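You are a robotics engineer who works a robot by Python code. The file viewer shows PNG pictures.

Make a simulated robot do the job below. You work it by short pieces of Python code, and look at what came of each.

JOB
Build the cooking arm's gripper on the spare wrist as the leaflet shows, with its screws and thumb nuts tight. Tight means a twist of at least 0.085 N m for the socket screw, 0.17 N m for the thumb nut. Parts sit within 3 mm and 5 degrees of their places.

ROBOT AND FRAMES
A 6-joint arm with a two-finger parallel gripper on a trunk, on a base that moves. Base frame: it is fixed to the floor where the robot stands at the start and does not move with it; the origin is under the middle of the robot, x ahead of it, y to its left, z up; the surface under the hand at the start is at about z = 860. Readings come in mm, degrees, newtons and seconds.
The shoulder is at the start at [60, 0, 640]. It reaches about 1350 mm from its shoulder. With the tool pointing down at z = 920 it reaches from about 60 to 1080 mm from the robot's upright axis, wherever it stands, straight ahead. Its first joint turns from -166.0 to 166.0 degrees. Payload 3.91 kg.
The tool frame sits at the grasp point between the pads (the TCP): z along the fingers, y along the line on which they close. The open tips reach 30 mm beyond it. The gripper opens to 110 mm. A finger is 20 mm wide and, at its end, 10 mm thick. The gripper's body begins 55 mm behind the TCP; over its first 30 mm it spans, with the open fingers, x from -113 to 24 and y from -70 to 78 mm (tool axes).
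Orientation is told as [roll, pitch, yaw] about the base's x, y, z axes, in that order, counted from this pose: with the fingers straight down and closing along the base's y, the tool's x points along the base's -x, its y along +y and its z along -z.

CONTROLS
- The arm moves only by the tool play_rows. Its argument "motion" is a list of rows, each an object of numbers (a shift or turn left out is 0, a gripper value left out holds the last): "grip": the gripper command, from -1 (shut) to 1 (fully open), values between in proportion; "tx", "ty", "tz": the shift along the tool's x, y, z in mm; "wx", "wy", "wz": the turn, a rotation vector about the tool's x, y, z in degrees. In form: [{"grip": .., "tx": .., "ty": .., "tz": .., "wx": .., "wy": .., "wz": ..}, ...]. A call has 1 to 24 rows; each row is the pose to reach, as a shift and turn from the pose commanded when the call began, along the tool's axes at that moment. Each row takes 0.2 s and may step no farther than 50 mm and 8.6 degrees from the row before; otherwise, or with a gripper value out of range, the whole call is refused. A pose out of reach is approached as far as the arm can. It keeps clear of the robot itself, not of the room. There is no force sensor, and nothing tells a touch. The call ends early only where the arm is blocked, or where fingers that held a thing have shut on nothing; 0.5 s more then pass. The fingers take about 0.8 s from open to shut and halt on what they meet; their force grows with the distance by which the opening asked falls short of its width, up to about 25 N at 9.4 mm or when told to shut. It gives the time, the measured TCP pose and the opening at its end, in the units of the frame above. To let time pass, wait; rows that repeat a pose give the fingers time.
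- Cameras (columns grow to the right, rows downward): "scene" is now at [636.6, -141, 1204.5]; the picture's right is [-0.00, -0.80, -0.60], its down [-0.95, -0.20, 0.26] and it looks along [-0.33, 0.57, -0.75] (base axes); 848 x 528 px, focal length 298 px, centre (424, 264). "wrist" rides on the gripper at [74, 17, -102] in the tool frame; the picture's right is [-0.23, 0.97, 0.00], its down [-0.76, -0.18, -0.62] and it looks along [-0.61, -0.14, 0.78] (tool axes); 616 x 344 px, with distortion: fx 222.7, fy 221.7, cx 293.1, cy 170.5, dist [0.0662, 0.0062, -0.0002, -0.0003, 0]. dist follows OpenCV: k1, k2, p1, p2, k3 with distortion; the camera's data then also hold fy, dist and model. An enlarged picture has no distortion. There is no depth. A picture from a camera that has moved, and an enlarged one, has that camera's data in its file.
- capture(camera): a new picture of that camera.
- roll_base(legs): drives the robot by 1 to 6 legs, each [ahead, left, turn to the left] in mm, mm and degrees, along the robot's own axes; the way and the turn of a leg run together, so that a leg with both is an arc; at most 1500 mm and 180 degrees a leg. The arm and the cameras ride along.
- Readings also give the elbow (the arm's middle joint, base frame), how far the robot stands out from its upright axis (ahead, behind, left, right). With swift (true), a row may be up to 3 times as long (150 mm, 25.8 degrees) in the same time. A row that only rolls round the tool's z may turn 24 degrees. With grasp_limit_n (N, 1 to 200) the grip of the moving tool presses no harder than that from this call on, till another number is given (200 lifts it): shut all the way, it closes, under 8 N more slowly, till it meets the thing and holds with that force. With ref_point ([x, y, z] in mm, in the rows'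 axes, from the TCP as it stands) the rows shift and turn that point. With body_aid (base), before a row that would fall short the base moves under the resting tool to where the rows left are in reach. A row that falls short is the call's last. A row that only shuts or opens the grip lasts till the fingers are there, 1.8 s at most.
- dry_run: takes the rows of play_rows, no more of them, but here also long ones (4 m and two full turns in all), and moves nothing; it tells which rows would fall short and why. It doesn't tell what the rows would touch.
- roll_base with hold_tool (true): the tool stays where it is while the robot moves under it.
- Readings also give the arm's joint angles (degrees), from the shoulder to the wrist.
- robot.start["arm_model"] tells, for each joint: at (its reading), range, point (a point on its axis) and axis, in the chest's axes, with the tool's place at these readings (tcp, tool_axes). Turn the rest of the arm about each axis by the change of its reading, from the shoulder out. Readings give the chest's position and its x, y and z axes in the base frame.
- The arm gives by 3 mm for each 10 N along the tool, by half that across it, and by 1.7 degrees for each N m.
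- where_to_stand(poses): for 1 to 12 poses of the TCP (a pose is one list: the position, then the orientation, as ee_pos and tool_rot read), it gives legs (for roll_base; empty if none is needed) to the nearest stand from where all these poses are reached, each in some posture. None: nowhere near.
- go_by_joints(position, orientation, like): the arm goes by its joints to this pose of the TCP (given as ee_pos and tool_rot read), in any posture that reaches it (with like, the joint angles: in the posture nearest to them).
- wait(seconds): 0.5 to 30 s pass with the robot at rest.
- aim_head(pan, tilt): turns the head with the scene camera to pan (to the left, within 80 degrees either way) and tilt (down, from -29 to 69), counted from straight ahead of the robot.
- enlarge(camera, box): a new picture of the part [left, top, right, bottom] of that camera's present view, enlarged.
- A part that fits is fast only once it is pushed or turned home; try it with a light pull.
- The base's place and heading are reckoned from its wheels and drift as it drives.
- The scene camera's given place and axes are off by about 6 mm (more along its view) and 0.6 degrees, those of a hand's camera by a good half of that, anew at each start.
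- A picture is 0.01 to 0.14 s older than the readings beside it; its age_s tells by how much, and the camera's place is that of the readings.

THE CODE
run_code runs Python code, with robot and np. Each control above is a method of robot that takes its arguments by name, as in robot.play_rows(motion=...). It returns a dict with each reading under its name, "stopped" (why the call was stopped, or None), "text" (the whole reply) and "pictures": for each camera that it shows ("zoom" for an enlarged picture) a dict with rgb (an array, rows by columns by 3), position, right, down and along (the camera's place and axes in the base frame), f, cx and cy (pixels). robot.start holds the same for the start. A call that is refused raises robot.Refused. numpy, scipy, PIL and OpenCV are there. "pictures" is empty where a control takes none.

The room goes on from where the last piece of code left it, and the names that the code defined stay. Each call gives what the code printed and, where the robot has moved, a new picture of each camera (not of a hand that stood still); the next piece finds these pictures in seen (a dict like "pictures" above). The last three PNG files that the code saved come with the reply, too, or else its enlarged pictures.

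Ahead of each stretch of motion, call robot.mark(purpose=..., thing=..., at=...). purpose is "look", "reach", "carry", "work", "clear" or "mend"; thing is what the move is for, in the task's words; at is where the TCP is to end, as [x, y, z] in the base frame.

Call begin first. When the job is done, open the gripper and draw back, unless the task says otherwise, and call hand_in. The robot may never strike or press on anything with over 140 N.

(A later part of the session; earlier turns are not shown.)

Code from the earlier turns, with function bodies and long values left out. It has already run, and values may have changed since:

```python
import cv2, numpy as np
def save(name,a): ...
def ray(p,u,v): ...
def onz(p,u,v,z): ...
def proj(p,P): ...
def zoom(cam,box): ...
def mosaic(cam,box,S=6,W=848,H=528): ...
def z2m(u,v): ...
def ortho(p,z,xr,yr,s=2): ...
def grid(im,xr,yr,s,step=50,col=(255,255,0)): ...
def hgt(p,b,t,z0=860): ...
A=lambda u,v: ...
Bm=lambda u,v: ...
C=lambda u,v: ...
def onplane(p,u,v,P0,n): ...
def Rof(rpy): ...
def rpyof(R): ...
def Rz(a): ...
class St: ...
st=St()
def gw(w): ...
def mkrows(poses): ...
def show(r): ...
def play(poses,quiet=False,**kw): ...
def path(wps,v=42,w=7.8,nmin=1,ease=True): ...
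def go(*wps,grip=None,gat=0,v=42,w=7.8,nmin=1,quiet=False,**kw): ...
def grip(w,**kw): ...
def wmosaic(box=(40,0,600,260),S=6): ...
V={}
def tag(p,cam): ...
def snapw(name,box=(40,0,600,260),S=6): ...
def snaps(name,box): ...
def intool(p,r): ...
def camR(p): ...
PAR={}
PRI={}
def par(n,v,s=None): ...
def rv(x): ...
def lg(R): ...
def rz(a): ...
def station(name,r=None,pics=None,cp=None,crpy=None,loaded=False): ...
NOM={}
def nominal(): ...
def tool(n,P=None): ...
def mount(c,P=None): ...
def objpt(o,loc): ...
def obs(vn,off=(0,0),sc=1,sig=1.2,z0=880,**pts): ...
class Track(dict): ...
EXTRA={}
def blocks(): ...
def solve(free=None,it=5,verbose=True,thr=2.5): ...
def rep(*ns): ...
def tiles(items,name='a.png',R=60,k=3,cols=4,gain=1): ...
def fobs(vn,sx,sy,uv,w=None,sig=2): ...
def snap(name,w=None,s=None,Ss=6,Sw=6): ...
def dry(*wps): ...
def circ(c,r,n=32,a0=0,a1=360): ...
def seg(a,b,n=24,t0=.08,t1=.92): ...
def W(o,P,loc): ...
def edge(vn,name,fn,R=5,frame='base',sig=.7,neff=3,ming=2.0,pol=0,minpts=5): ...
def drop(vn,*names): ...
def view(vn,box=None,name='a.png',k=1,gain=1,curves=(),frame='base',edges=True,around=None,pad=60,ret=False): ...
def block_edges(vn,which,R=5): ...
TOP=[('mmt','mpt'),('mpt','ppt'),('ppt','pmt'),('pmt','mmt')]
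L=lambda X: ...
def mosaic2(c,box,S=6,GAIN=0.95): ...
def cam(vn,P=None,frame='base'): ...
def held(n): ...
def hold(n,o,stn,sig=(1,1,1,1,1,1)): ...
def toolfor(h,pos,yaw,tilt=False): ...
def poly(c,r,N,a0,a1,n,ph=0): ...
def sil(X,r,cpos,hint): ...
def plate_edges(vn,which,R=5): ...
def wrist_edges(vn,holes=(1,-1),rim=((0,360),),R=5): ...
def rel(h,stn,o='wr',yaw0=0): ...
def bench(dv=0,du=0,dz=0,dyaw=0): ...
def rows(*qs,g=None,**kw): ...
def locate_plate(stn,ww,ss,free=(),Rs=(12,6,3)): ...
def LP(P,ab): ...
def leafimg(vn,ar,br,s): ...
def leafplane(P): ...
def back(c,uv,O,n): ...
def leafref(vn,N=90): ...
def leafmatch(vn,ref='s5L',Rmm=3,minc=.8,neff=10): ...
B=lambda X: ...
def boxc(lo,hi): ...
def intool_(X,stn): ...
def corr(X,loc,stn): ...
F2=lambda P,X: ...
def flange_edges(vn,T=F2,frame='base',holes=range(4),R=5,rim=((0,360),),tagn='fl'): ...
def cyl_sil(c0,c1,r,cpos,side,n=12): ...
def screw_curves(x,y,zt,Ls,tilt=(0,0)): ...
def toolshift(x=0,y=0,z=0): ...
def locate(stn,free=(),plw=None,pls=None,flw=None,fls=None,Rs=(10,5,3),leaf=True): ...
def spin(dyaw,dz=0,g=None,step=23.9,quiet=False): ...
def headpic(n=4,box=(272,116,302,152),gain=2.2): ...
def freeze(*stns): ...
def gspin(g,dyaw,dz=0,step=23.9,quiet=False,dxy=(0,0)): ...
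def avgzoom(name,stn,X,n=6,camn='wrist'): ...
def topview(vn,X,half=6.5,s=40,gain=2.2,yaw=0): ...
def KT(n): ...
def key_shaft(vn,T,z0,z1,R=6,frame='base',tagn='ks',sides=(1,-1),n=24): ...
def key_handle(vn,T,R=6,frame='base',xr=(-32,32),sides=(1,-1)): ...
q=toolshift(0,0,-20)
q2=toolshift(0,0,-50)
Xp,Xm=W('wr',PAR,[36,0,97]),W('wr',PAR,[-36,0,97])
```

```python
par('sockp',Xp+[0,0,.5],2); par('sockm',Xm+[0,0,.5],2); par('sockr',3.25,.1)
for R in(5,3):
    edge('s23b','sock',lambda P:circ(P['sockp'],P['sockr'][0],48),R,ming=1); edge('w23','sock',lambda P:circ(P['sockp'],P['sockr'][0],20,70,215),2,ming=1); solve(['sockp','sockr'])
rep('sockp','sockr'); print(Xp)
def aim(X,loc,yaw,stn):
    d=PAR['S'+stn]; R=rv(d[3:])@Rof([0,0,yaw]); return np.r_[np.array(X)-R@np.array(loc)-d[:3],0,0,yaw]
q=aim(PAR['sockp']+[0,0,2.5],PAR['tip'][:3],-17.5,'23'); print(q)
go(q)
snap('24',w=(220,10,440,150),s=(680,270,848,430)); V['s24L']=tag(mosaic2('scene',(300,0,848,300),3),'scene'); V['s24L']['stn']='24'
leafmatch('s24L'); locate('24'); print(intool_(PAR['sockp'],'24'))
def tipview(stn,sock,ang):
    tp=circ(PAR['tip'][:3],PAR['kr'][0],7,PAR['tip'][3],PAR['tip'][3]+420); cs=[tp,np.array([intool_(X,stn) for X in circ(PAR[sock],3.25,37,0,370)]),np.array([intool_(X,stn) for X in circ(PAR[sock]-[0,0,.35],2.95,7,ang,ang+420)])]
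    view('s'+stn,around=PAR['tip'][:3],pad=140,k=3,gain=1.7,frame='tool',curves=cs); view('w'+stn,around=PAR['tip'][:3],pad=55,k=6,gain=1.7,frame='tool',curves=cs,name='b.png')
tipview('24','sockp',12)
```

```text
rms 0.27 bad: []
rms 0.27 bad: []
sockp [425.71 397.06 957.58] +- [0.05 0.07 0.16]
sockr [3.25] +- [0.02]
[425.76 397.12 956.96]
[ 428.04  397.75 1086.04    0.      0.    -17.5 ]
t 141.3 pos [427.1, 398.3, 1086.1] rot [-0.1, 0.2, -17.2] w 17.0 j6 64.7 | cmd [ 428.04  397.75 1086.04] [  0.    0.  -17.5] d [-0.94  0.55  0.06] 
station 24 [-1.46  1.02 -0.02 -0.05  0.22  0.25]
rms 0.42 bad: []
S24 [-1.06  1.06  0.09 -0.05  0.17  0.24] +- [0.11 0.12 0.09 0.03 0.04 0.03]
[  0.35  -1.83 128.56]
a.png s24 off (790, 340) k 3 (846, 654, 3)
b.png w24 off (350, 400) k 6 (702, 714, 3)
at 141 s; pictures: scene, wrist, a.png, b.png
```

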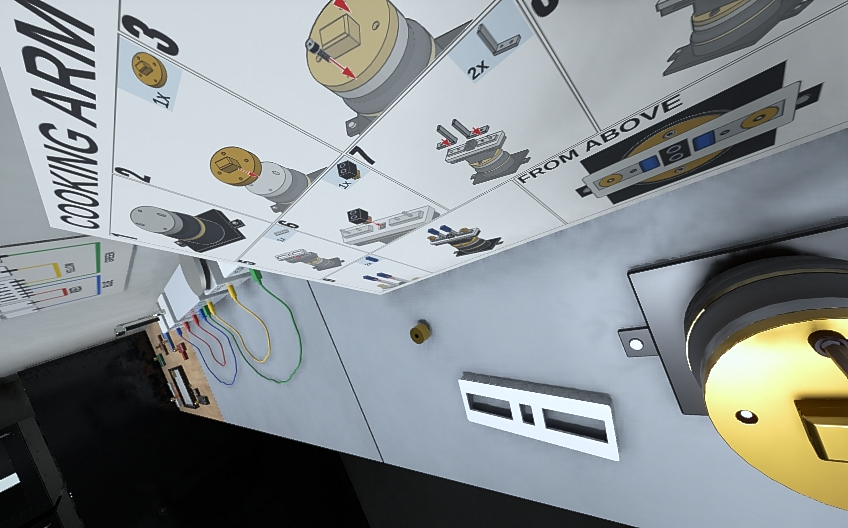

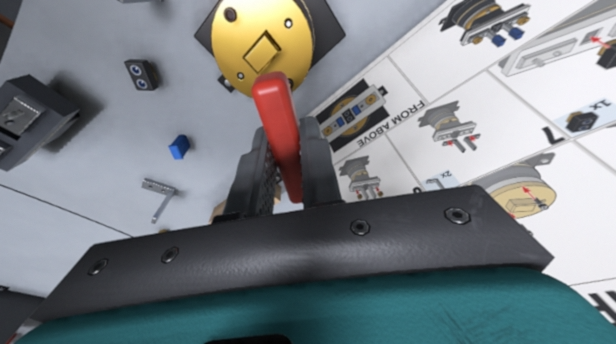

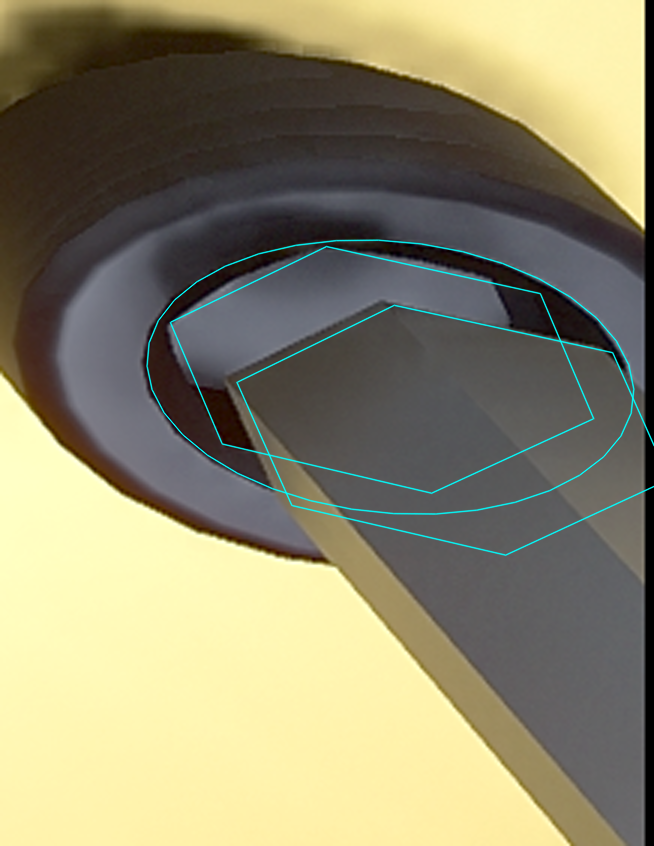

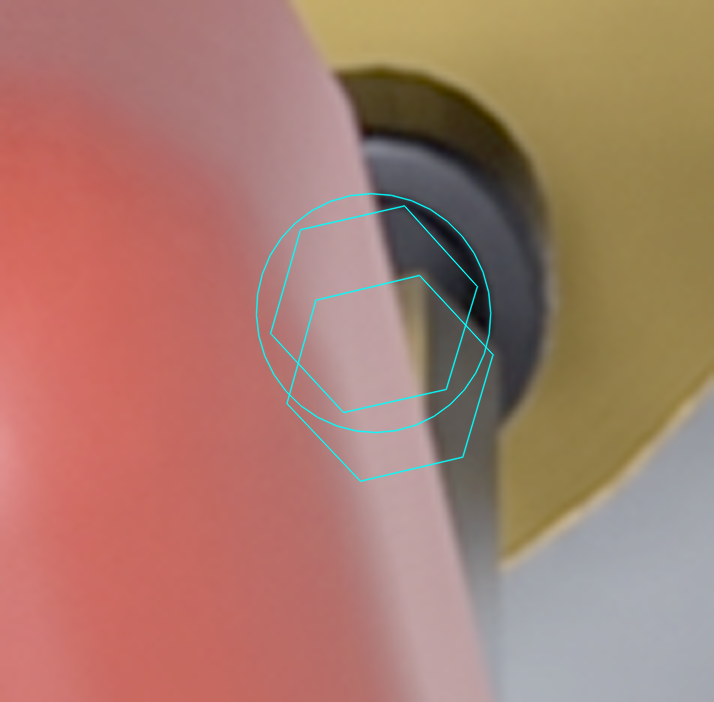

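```python
freeze('24')
robot.mark(purpose='work',thing='socket screw',at=[float(x) for x in st.p-[0,0,8]])
rows(toolshift(.6,-.5,1.5),toolshift(.6,-.5,3),toolshift(.6,-.5,5),toolshift(.6,-.5,8))
def keycheck(stn,sock,ang):
    snap(stn,w=(220,10,440,150),s=(707,300,848,388)); V['s'+stn+'L']=tag(mosaic2('scene',(300,0,848,300),3),'scene'); V['s'+stn+'L']['stn']=stn
    leafmatch('s'+stn+'L'); locate(stn); print(intool_(PAR[sock],stn)); tipview(stn,sock,ang); freeze(stn)
keycheck('25','sockp',12)
```

```text
t 142.4 pos [426.6, 398.9, 1080.1] rot [-0.2, 0.5, -17.1] w 17.0 j6 64.6 | cmd [ 427.31  397.46 1078.04] [  0.    0.  -17.5] d [-0.71  1.44  2.06] 
station 25 [-0.65  1.13  1.62 -0.08  0.52  0.3 ]
rms 0.58 bad: []
S25 [-0.36  1.15  1.38 -0.09  0.47  0.26] +- [0.12 0.12 0.09 0.03 0.04 0.03]
[ -0.16  -1.35 121.85]
a.png s25 off (630, 160) k 3 (846, 654, 3)
b.png w25 off (350, 400) k 6 (702, 714, 3)
at 142 s; pictures: scene, wrist, a.png, b.png
```

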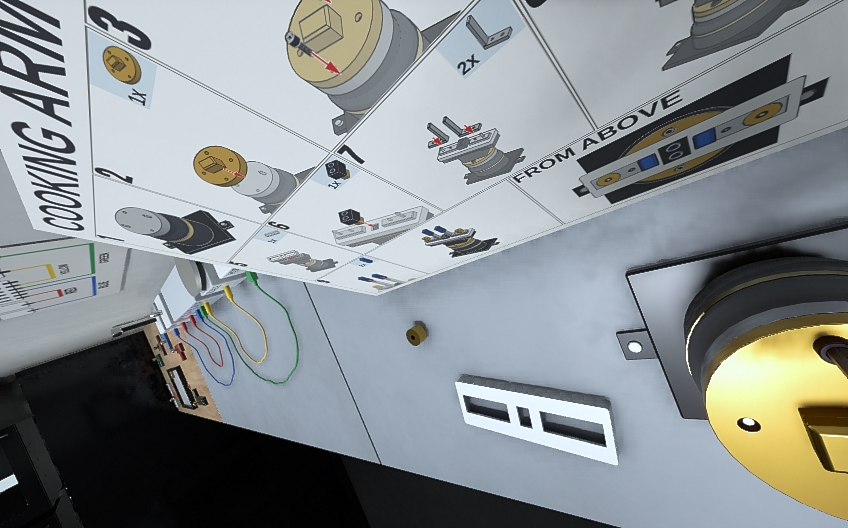

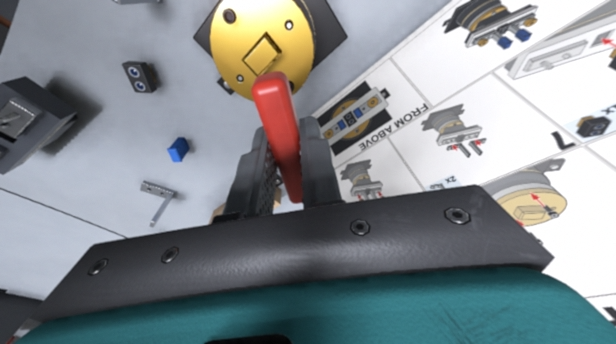

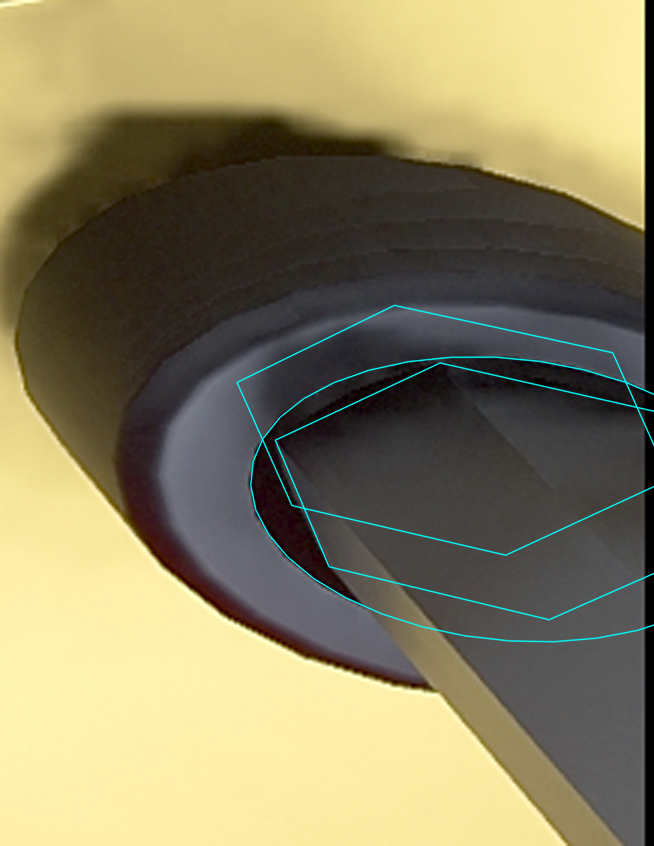

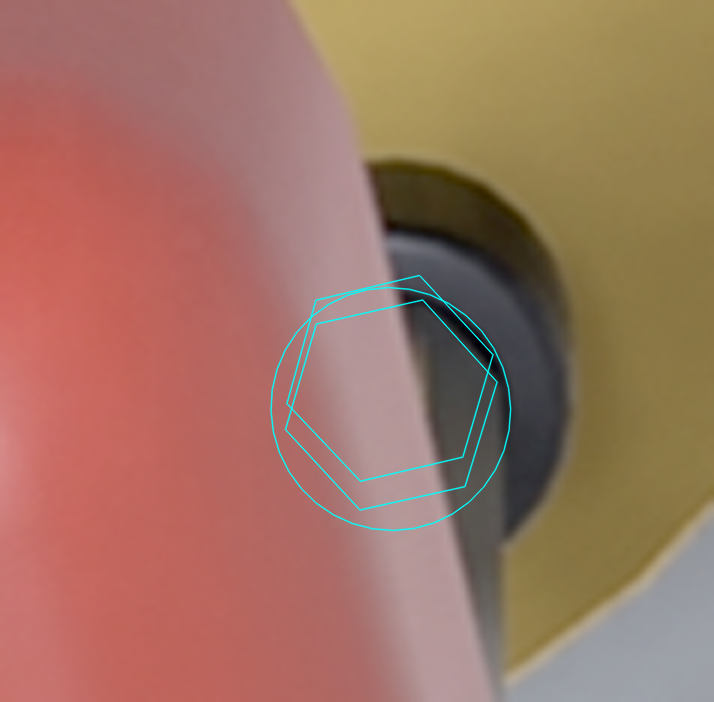

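```python
def dev():
    r=st.last; Rc=Rof(st.rpy); Rs=[Rof(r['tool_rot'])]; ps=[np.array(r['ee_pos'])]
    for c in NOM:
        p=robot.capture(camera=c)['pictures'][c]; R=camR(p)@NOM[c][1].T; Rs.append(R); ps.append(p['position']-R@NOM[c][0])
    return np.mean([np.r_[p-st.p,lg(R@Rc.T)] for p,R in zip(ps,Rs)],0)
def about(loc,dyaw,dz=0):
    X=st.p+Rof(st.rpy)@np.array(loc); rpy=st.rpy+[0,0,dyaw]; return np.r_[X-Rof(rpy)@np.array(loc)+[0,0,dz],rpy]
tp=PAR['tip'][:3]
rows(about(tp,-3),about(tp,-6),about(tp,-9)); print(dev())
keycheck('26','sockp',12)
a=V['w25']['rgb'][330:900,130:560]; b=V['w26']['rgb'][330:900,130:560]; save('c.png',np.hstack([a,b,np.clip(128+(a.astype(int)-b)*2,0,255)]))
```

```text
t 143.3 pos [426.2, 398.7, 1080.1] rot [-0.3, 0.1, -26.0] w 17.0 j6 73.4 | cmd [ 427.54  397.41 1078.04] [  0.    0.  -26.5] d [-1.34  1.29  2.06] 
[-1.58  1.1   1.75 -0.22  0.23  0.49]
station 26 [-1.56  1.13  1.76 -0.22  0.23  0.49]
rms 0.3 bad: []
S26 [-1.05  1.08  1.34 -0.2   0.2   0.53] +- [0.1  0.11 0.09 0.03 0.03 0.03]
[ -0.11  -1.06 121.81]
a.png s26 off (630, 150) k 3 (867, 654, 3)
b.png w26 off (350, 400) k 6 (702, 714, 3)
at 143 s; pictures: scene, wrist, a.png, b.png, c.png
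```

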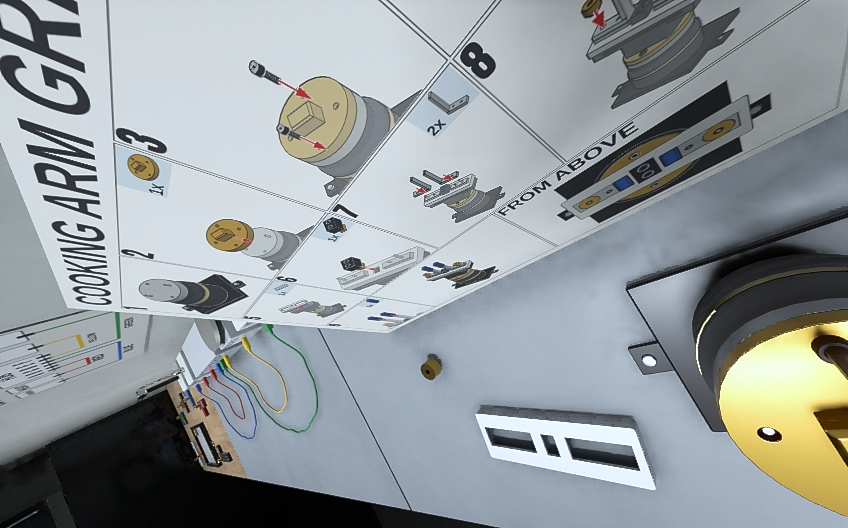

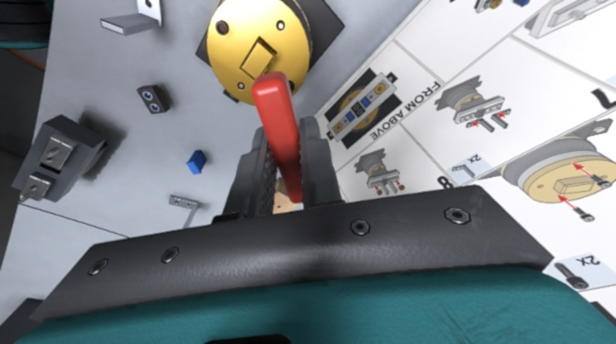

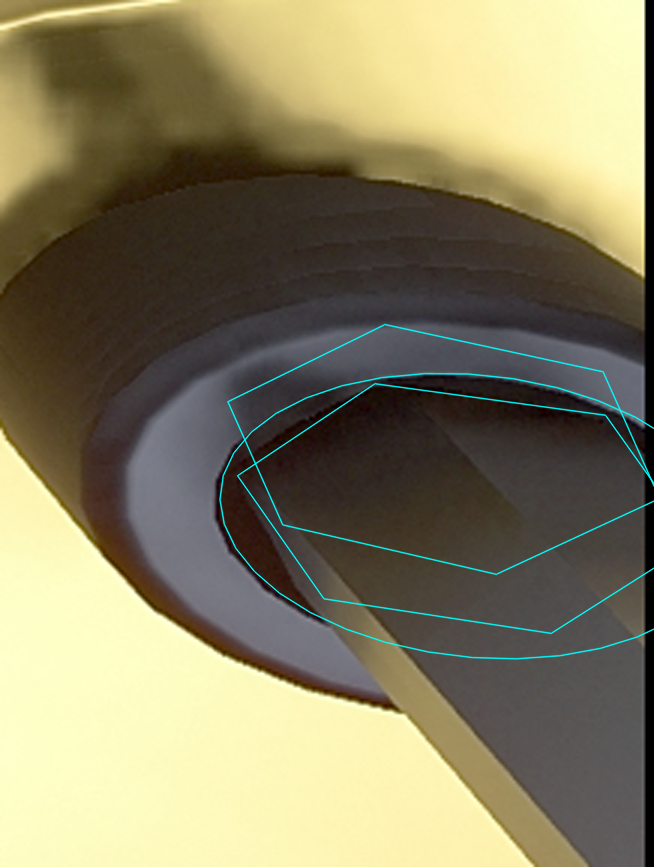

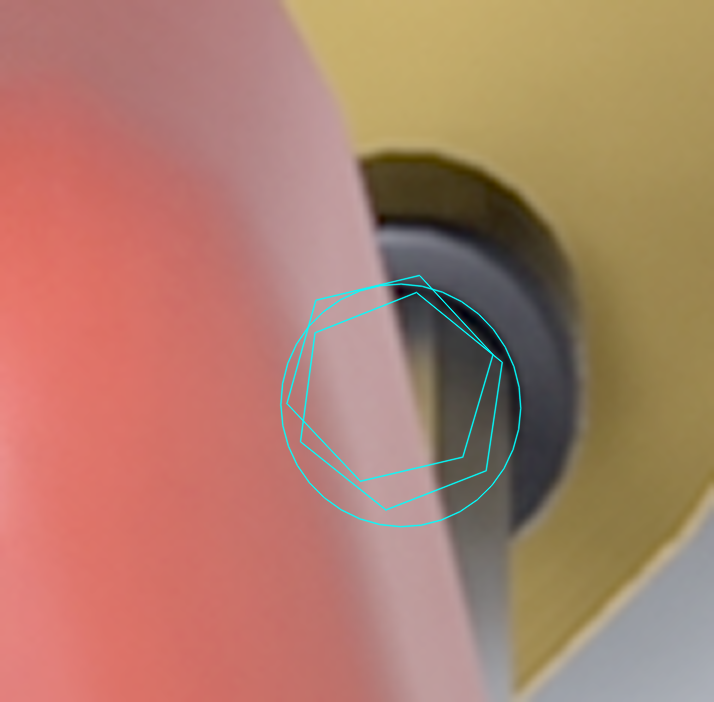

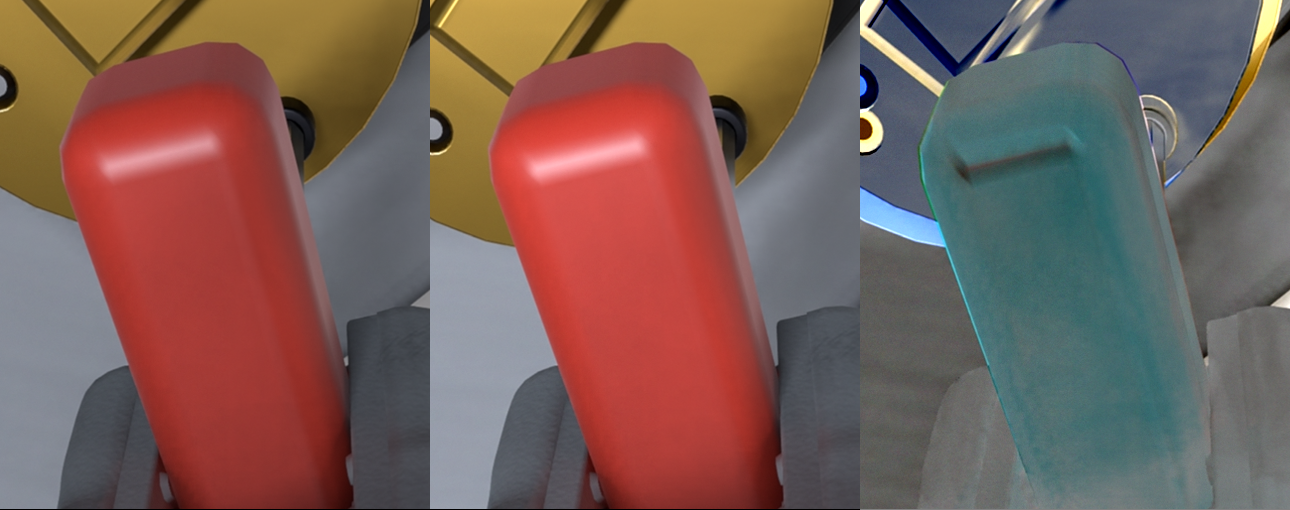

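```python
rows(about(tp,-2.5),about(tp,-5)); print(dev())
keycheck('27','sockp',12)
a=V['w25']['rgb'][330:900,130:560]; b=V['w27']['rgb'][330:900,130:560]; save('c.png',np.hstack([a,b,np.clip(128+(a.astype(int)-b)*2,0,255)]))
```

```text
t 144.1 pos [426.1, 398.5, 1080.1] rot [-0.2, 0.0, -30.9] w 17.0 j6 78.3 | cmd [ 427.67  397.37 1078.04] [  0.    0.  -31.5] d [-1.57  1.13  2.06] 
[-1.26  1.13  1.56 -0.17  0.15  0.62]
station 27 [-1.24  1.14  1.6  -0.17  0.15  0.62]
rms 0.32 bad: []
S27 [-1.26  0.83  1.33 -0.19  0.1   0.62] +- [0.09 0.11 0.08 0.03 0.03 0.03]
[  0.03  -0.87 121.8 ]
a.png s27 off (630, 150) k 3 (861, 654, 3)
b.png w27 off (350, 400) k 6 (702, 714, 3)
at 144 s; pictures: scene, wrist, a.png, b.png, c.png
```

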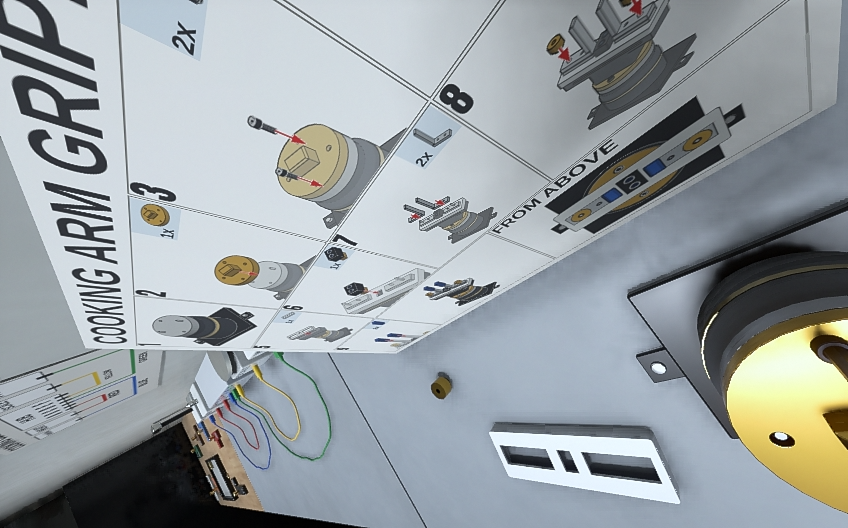

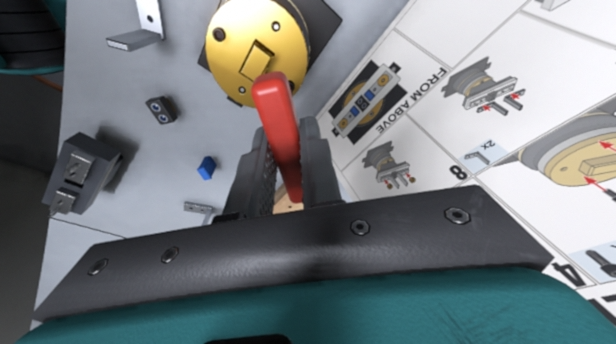

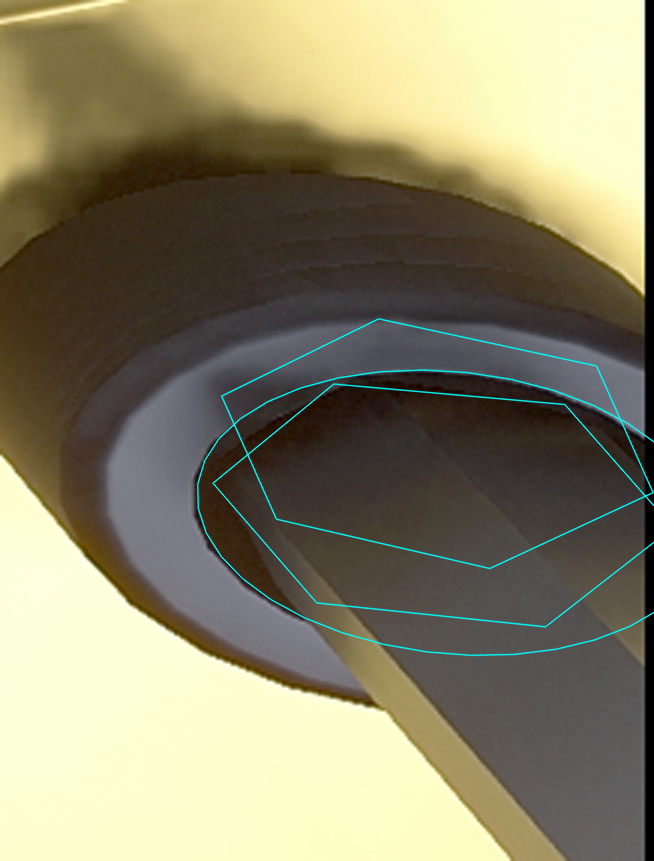

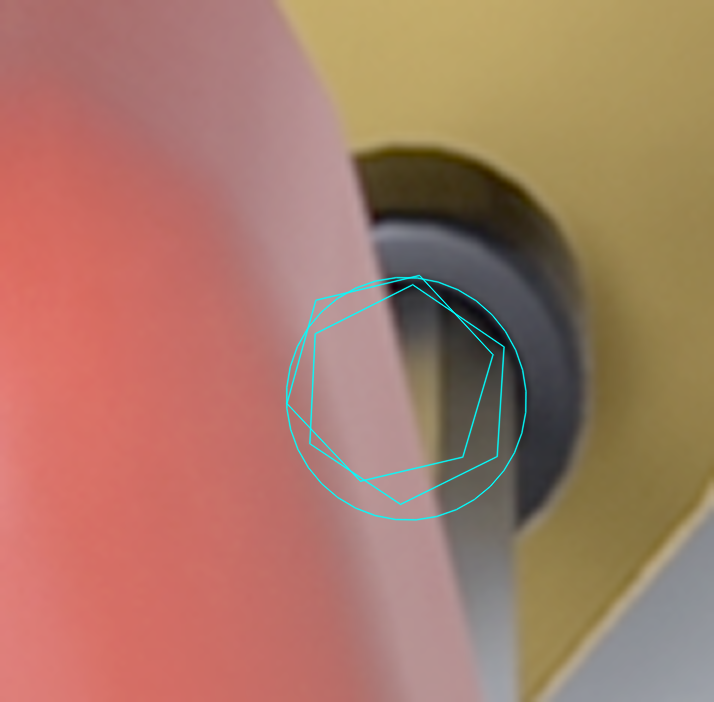

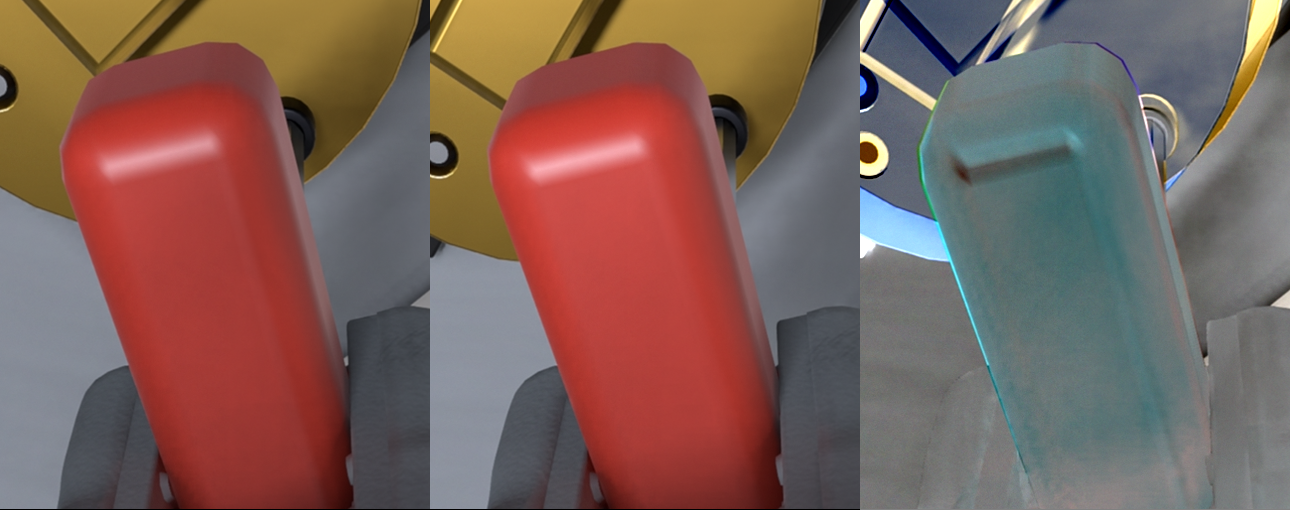

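```python
rows(about(tp,-2),about(tp,-4)); print(dev())
Xm=W('wr',PAR,[-36,0,97.6]); PAR['sockm'][:]=Xm
robot.mark(purpose='carry',thing='hex key',at=[float(Xm[0]),float(Xm[1]),1080])
q0=about(tp,2.5); q=aim(Xm+[0,0,3.5],[-.2,-1.2,124.7],-7.8,'24'); print(q)
go(q0,q0+[0,0,8,0,0,0],q0+[-3,0,27,0,0,2],q+[4,1,20,0,0,-2],q,v=25)
def keycheck(stn,sock,ang,fit=False):
    snap(stn,w=(220,10,440,150),s=(707,300,848,388)); V['s'+stn+'L']=tag(mosaic2('scene',(300,0,848,300),3),'scene'); V['s'+stn+'L']['stn']=stn
    leafmatch('s'+stn+'L'); locate(stn)
    if fit:
        for k in list(EXTRA):
            if k[0]=='tip': EXTRA.pop(k)
        par('tip',PAR['tip'],[1,1,.1,.3]); hv=lambda P,i,dz=0:P['tip'][:3]+rz(P['tip'][3]+60*i)@[2.89,0,dz]
        for R in(14,6,3):
            for i in(1,2): edge('s'+stn,'tp%d'%i,lambda P,i=i:seg(hv(P,i),hv(P,i+1),12),R,'tool',ming=.7)
            edge('s'+stn,'tps',lambda P:seg(hv(P,0,-4),hv(P,0,-12),12),R,'tool',ming=.7); edge('w'+stn,'tps',lambda P:seg(hv(P,1,-5),hv(P,1,-14),12),min(R,5),'tool',ming=.7)
            solve(['tip'],verbose=False)
        rep('tip')
    print(intool_(PAR[sock],stn)); freeze(stn); tipview(stn,sock,ang)
keycheck('28','sockm',22.2,True)
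avgzoom('hp28','28',PAR['sockp'],camn='scene'); save('c.png',np.hstack([topview('hp20',PAR['sockp']),topview('hp28',PAR['sockp'])]))
```

```text
t 144.8 pos [426.5, 398.5, 1080.1] rot [-0.4, 0.0, -34.8] w 17.0 j6 82.2 | cmd [ 427.76  397.33 1078.04] [  0.    0.  -35.5] d [-1.26  1.17  2.06] 
[-1.6   0.77  1.74 -0.24  0.27  0.7 ]
[ 356.4   384.06 1085.66    0.      0.     -7.8 ]
t 146.9 pos [355.4, 385.9, 1084.8] rot [-0.3, 0.3, -7.6] w 17.0 j6 60.2 | cmd [ 356.4   384.06 1085.66] [ 0.   0.  -7.8] d [-1.    1.84 -0.86] 
station 28 [-1.31  1.07 -0.41 -0.24  0.25  0.19]
rms 0.4 bad: []
S28 [-0.77  1.04 -0.35 -0.26  0.16  0.15] +- [0.2  0.19 0.2  0.05 0.05 0.03]
tip [ -0.58  -0.92 124.66  30.15] +- [0.04 0.04 0.09 0.3 ]
[  0.18  -0.74 127.76]
a.png s28 off (630, 160) k 3 (840, 654, 3)
b.png w28 off (360, 400) k 6 (708, 678, 3)
at 147 s; pictures: scene, wrist, a.png, b.png, c.png
```

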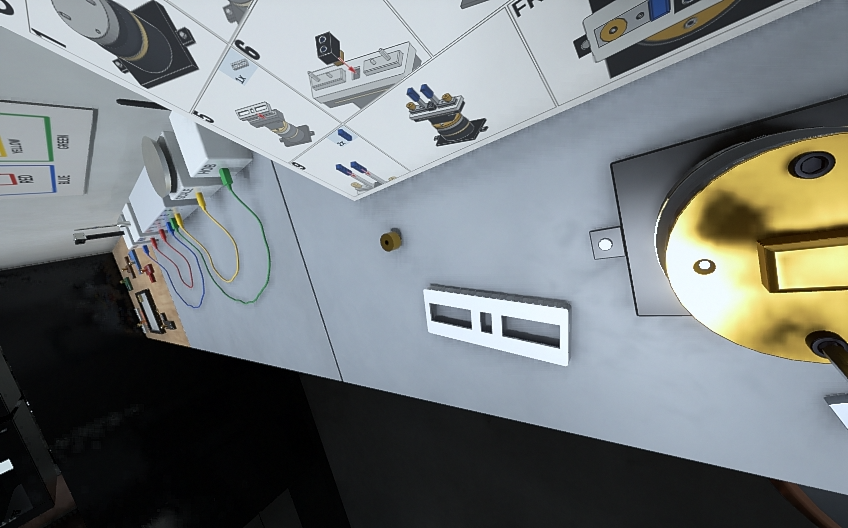

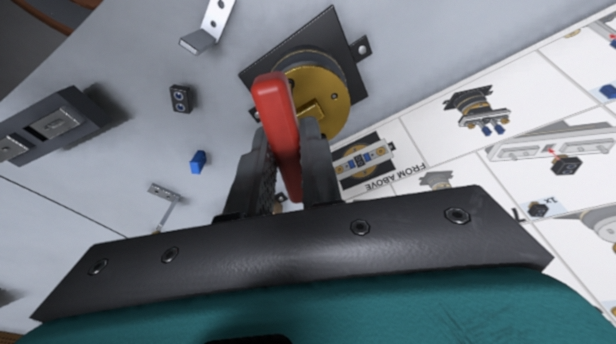

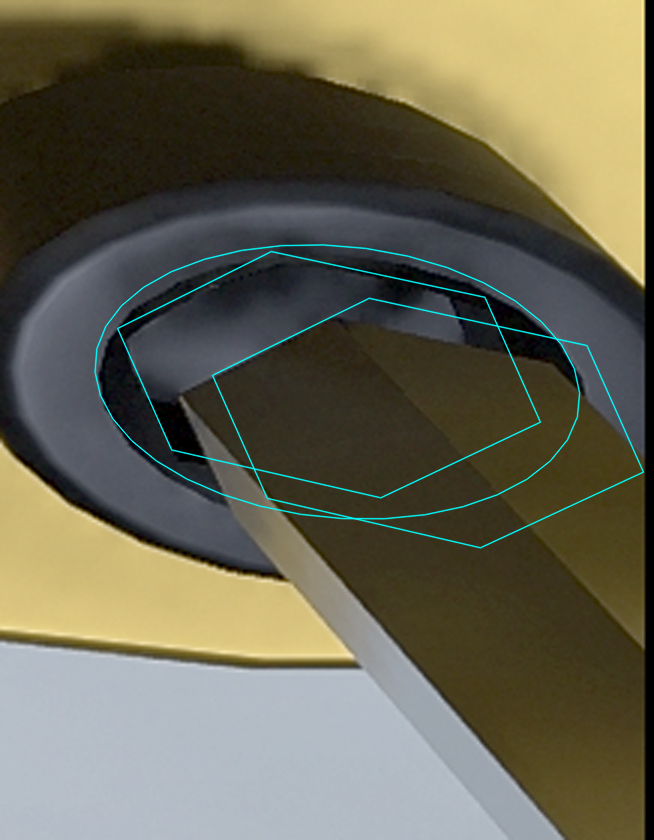

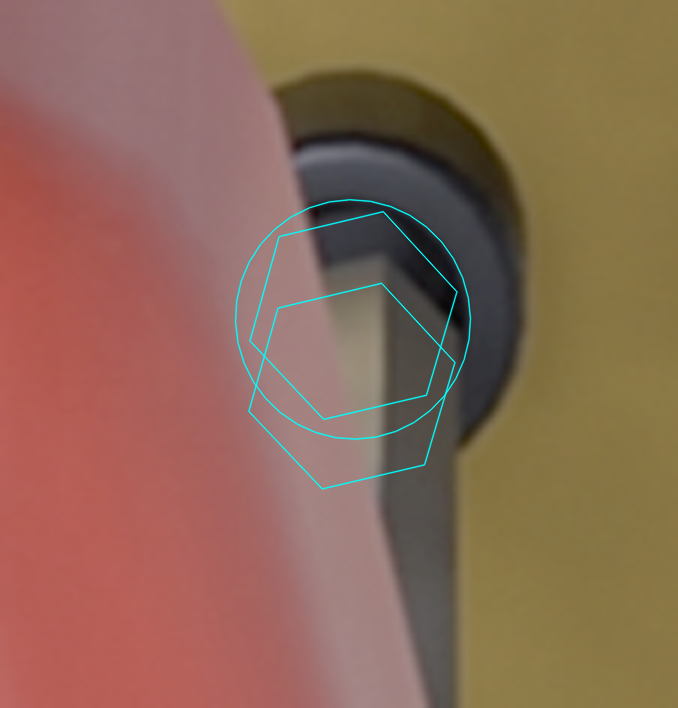

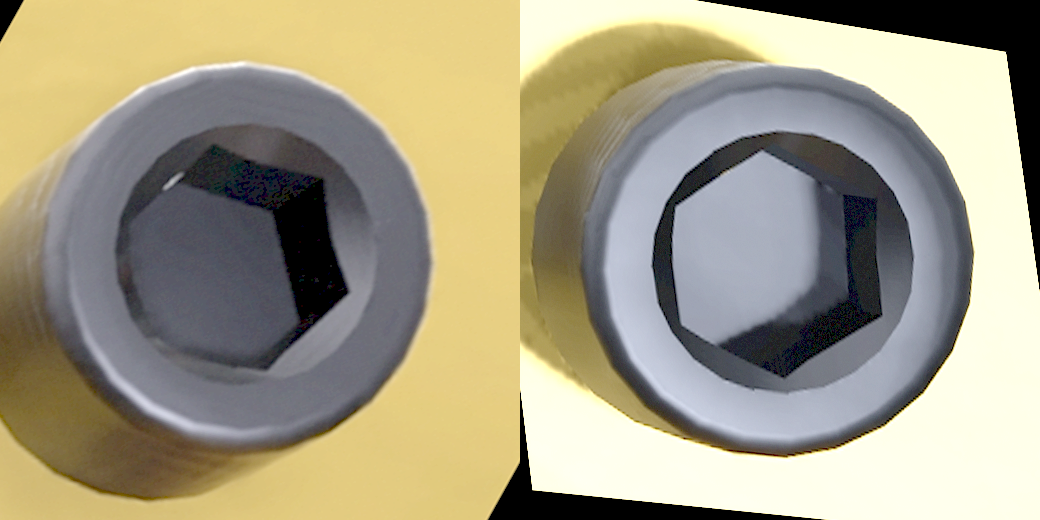

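```python
def tipfit(stn,so,sp,wo,wp):
    for k in list(EXTRA):
        if k[0]=='tip': EXTRA.pop(k)
    par('tip',PAR['tip'],[2,2,.3,.5])
    for vn,o,k,pts,sg in(('s'+stn,so,3,sp,1.2),('w'+stn,wo,6,wp,.6)):
        for i,uv in pts.items():
            uv=(np.array(uv)+.5)/k-.5+o
            EXTRA[('tip',vn,i)]=lambda P,i=i,uv=uv,vn=vn,sg=sg:(proj(cam(vn,P,'tool'),P['tip'][:3]+rz(P['tip'][3]+60*i)@[2.89,0,0])-uv)/sg
    solve(['tip']); rep('tip'); freeze(stn)
tipfit('28',(630,160),{1:(181,395),2:(338,318),3:(556,366)},(360,400),{0:(386,253),1:(459,331)})
d=intool_(PAR['sockm'],'28')-PAR['tip'][:3]+[.05,-.05,0]; print(d)
robot.mark(purpose='work',thing='socket screw',at=[float(x) for x in st.p-[0,0,7]])
rows(toolshift(d[0],d[1],2),toolshift(d[0],d[1],4.2),toolshift(d[0],d[1],d[2]+4.2))
keycheck('29','sockm',22.2)
```

```text
rms 0.64 bad: []
tip [  0.09  -0.7  124.81  30.34] +- [0.05 0.04 0.11 0.44]
[ 0.14 -0.09  2.96]
t 147.7 pos [354.8, 384.3, 1079.4] rot [-0.2, 0.3, -7.6] w 17.0 j6 60.2 | cmd [ 356.25  383.99 1078.51] [ 0.   0.  -7.8] d [-1.45  0.31  0.89] 
station 29 [-1.09  0.65  0.76 -0.18  0.23  0.17]
rms 0.1 bad: []
S29 [-0.77  0.65  0.88 -0.16  0.17  0.14] +- [0.2  0.19 0.21 0.05 0.05 0.03]
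[  0.05  -0.51 121.83]
a.png s29 off (620, 160) k 3 (861, 684, 3)
b.png w29 off (360, 400) k 6 (684, 678, 3)
at 148 s; pictures: scene, wrist, a.png, b.png
```

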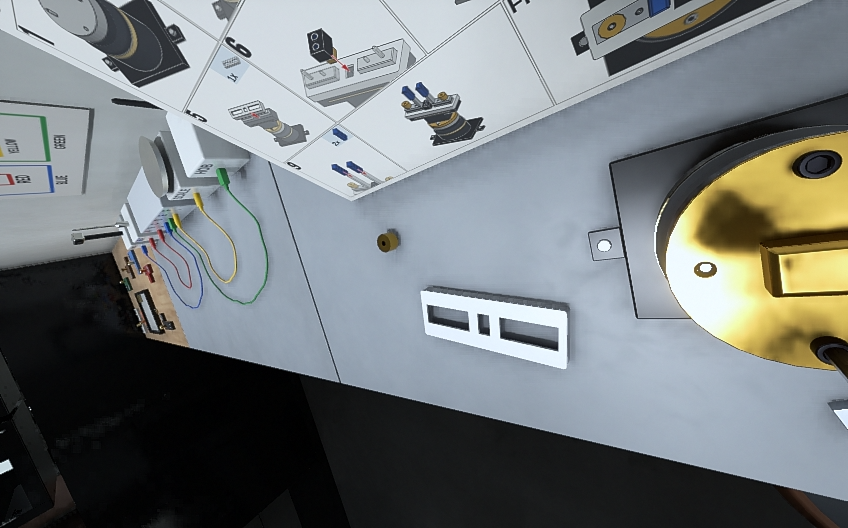

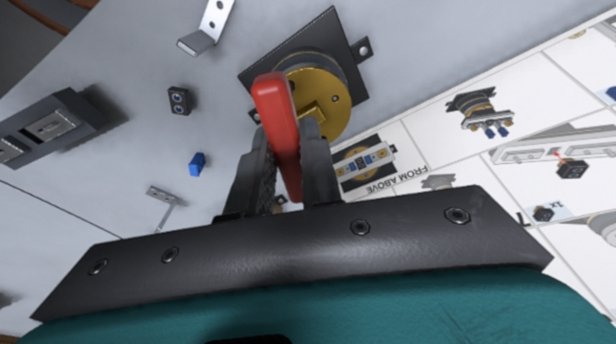

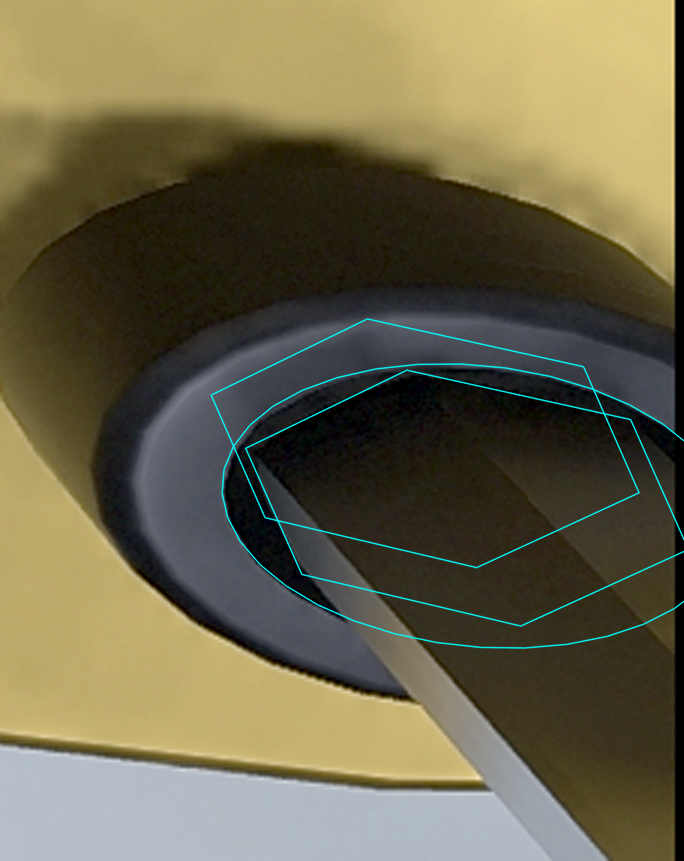

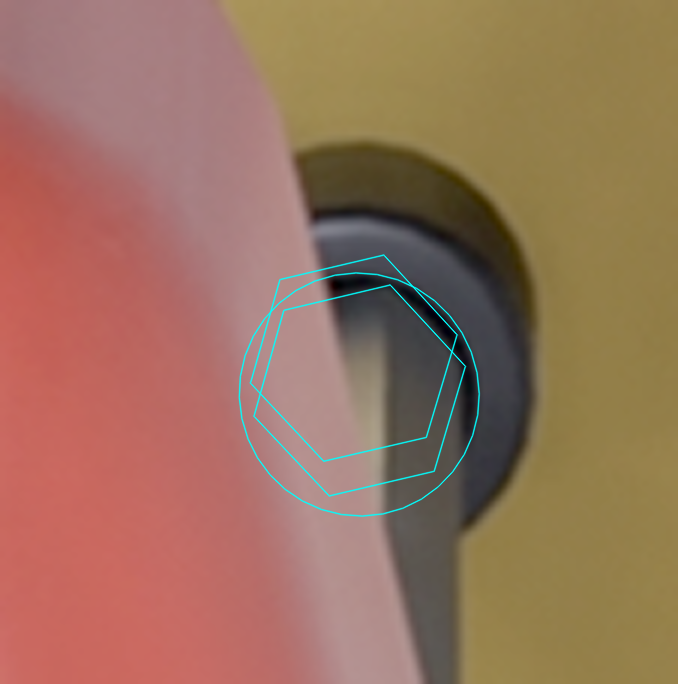

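```python
tp=np.array([.05,-.55,124.8])
rows(*[about(tp,-a) for a in(5,10,14,18)]); print(dev())
```

```text
t 149.1 pos [356.3, 383.9, 1079.1] rot [-0.2, 0.3, -25.4] w 17.0 j6 77.8 | cmd [ 356.41  383.93 1078.51] [  0.    0.  -25.8] d [-0.11 -0.03  0.59] 
[-0.18  0.68  1.15 -0.15  0.39  0.44]
at 149 s; pictures: scene, wrist
```

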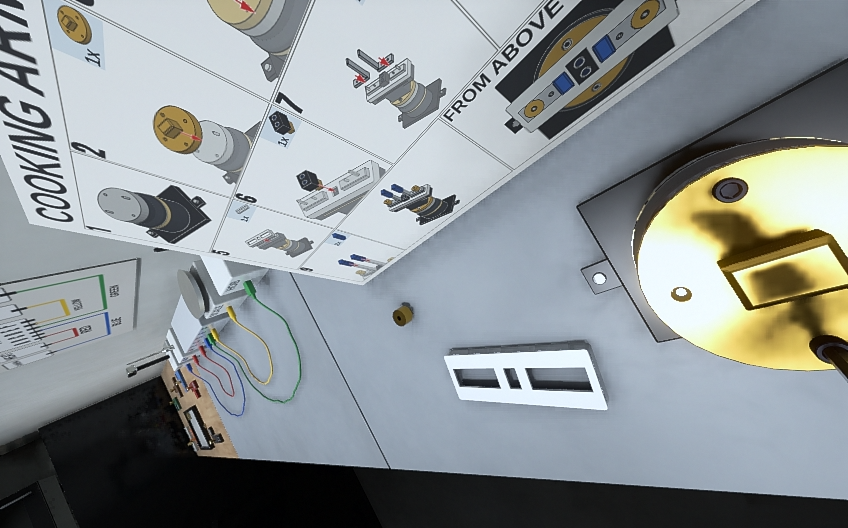

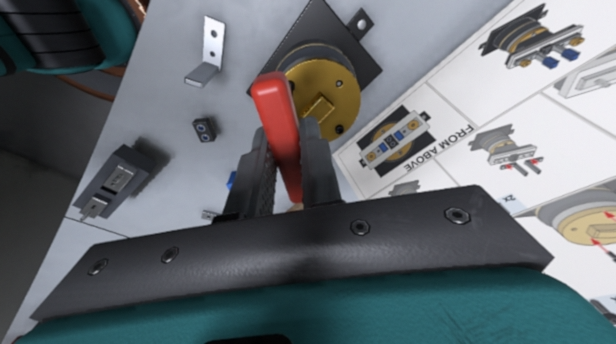

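```python
rows(about(tp,-2),about(tp,-4)); print(dev())
KH=W('blk',PAR,[0,-55,40]); par('khole',KH,.01)
robot.mark(purpose='carry',thing='hex key',at=[float(KH[0]),float(KH[1]),991])
R_=Rof([0,0,10.6]); q=np.r_[KH+[0,0,4]-R_@tp-[-1.2,.5,.3],0,0,10.6]
q0=about(tp,2.5)
rows(q0,q0+[0,0,8,0,0,0],quiet=True) if False else None
go(q0,q0+[0,0,9,0,0,0],q0+[3,-6,30,0,0,2],[480,255,1100,0,0,-6],q+[-6,6,28,0,0,-1],q+[0,0,10,0,0,0],q,v=40)
snap('30',w=(220,10,480,150),s=(707,300,848,388)); V['s30L']=tag(mosaic2('scene',(480,180,848,480),3),'scene'); V['s30L']['stn']='30'
for R in(12,6,3): block_edges('s30L',TOP[:3],R); block_edges('w30',TOP[:3],R); solve(['S30'],verbose=R==3)
rep('S30'); print(intool_(KH,'30')); freeze('30'); tipview('30','khole',0)
```

```text
t 149.9 pos [356.3, 383.8, 1079.1] rot [-0.3, 0.2, -28.9] w 17.0 j6 81.3 | cmd [ 356.44  383.91 1078.51] [  0.    0.  -29.8] d [-0.14 -0.11  0.59] 
[-0.39  0.64  0.62 -0.15  0.35  0.9 ]
t 153.2 pos [613.6, 131.9, 1028.5] rot [0.0, 0.1, 10.5] w 17.0 j6 2.9 | cmd [ 613.18  132.06 1028.46] [ 0.   0.  10.6] d [ 0.42 -0.16  0.04] 
station 30 [ 0.26 -0.36 -0.18 -0.08  0.07 -0.13]
rms 0.54 bad: []
S30 [ 0.64 -0.66 -0.21 -0.12  0.03 -0.13] +- [0.14 0.15 0.09 0.05 0.06 0.03]
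[  1.54   1.17 128.29]
a.png s30 off (620, 170) k 3 (855, 684, 3)
b.png w30 off (360, 400) k 6 (684, 678, 3)
at 153 s; pictures: scene, wrist, a.png, b.png
```

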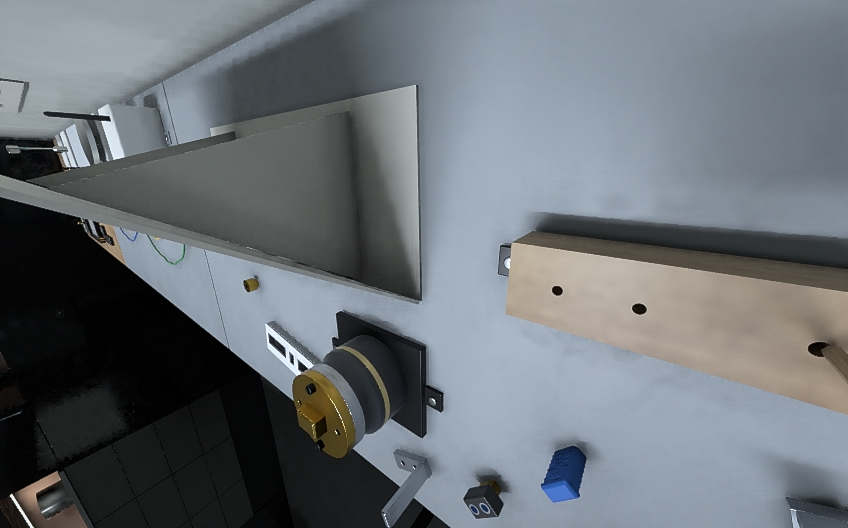

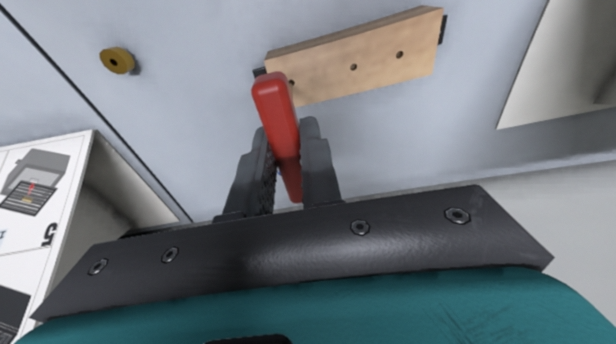

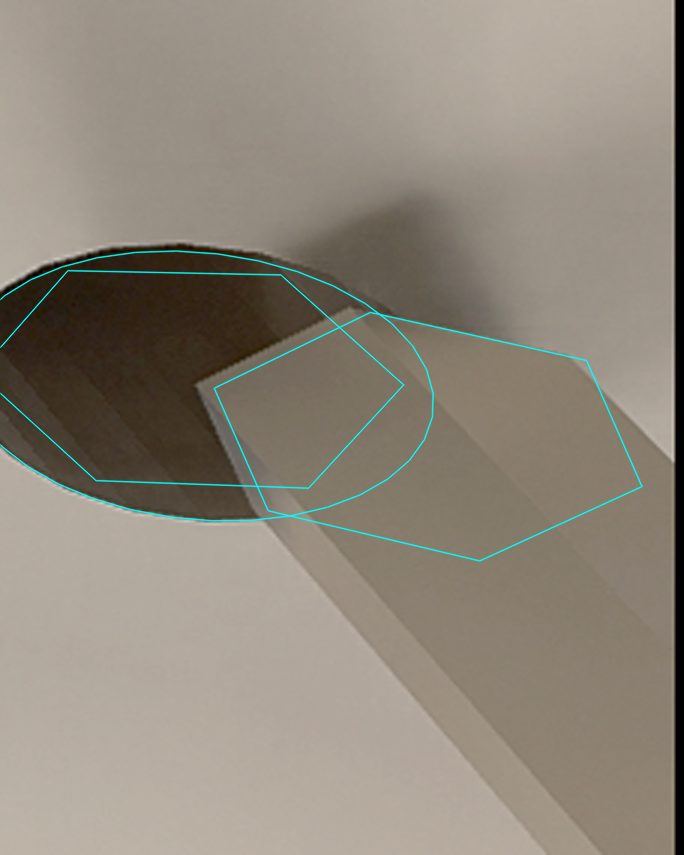

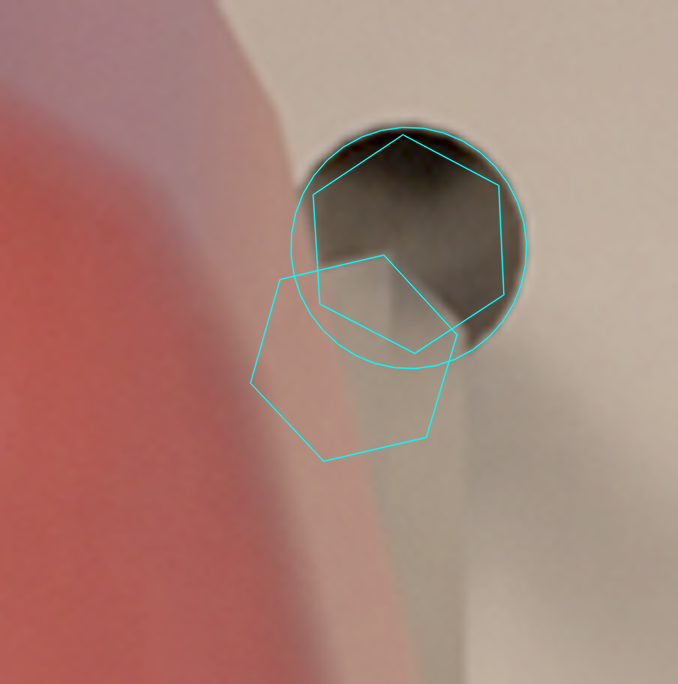

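```python
rows(toolshift(1.42,1.62,1),toolshift(1.42,1.62,2.5),toolshift(1.42,1.62,4.5),toolshift(1.42,1.62,7)); print(dev())
z=zoom('scene',[780,320,848,380]); save('a.png',z['rgb'])
```

```text
t 154.4 pos [612.3, 133.8, 1021.3] rot [-0.1, 0.1, 10.4] w 17.0 j6 3.3 | cmd [ 611.49  133.39 1021.46] [ 0.   0.  10.6] d [ 0.81  0.41 -0.16] 
[ 0.15  0.34 -0.18 -0.2   0.03 -0.16]
at 154 s; pictures: scene, wrist, a.png
```

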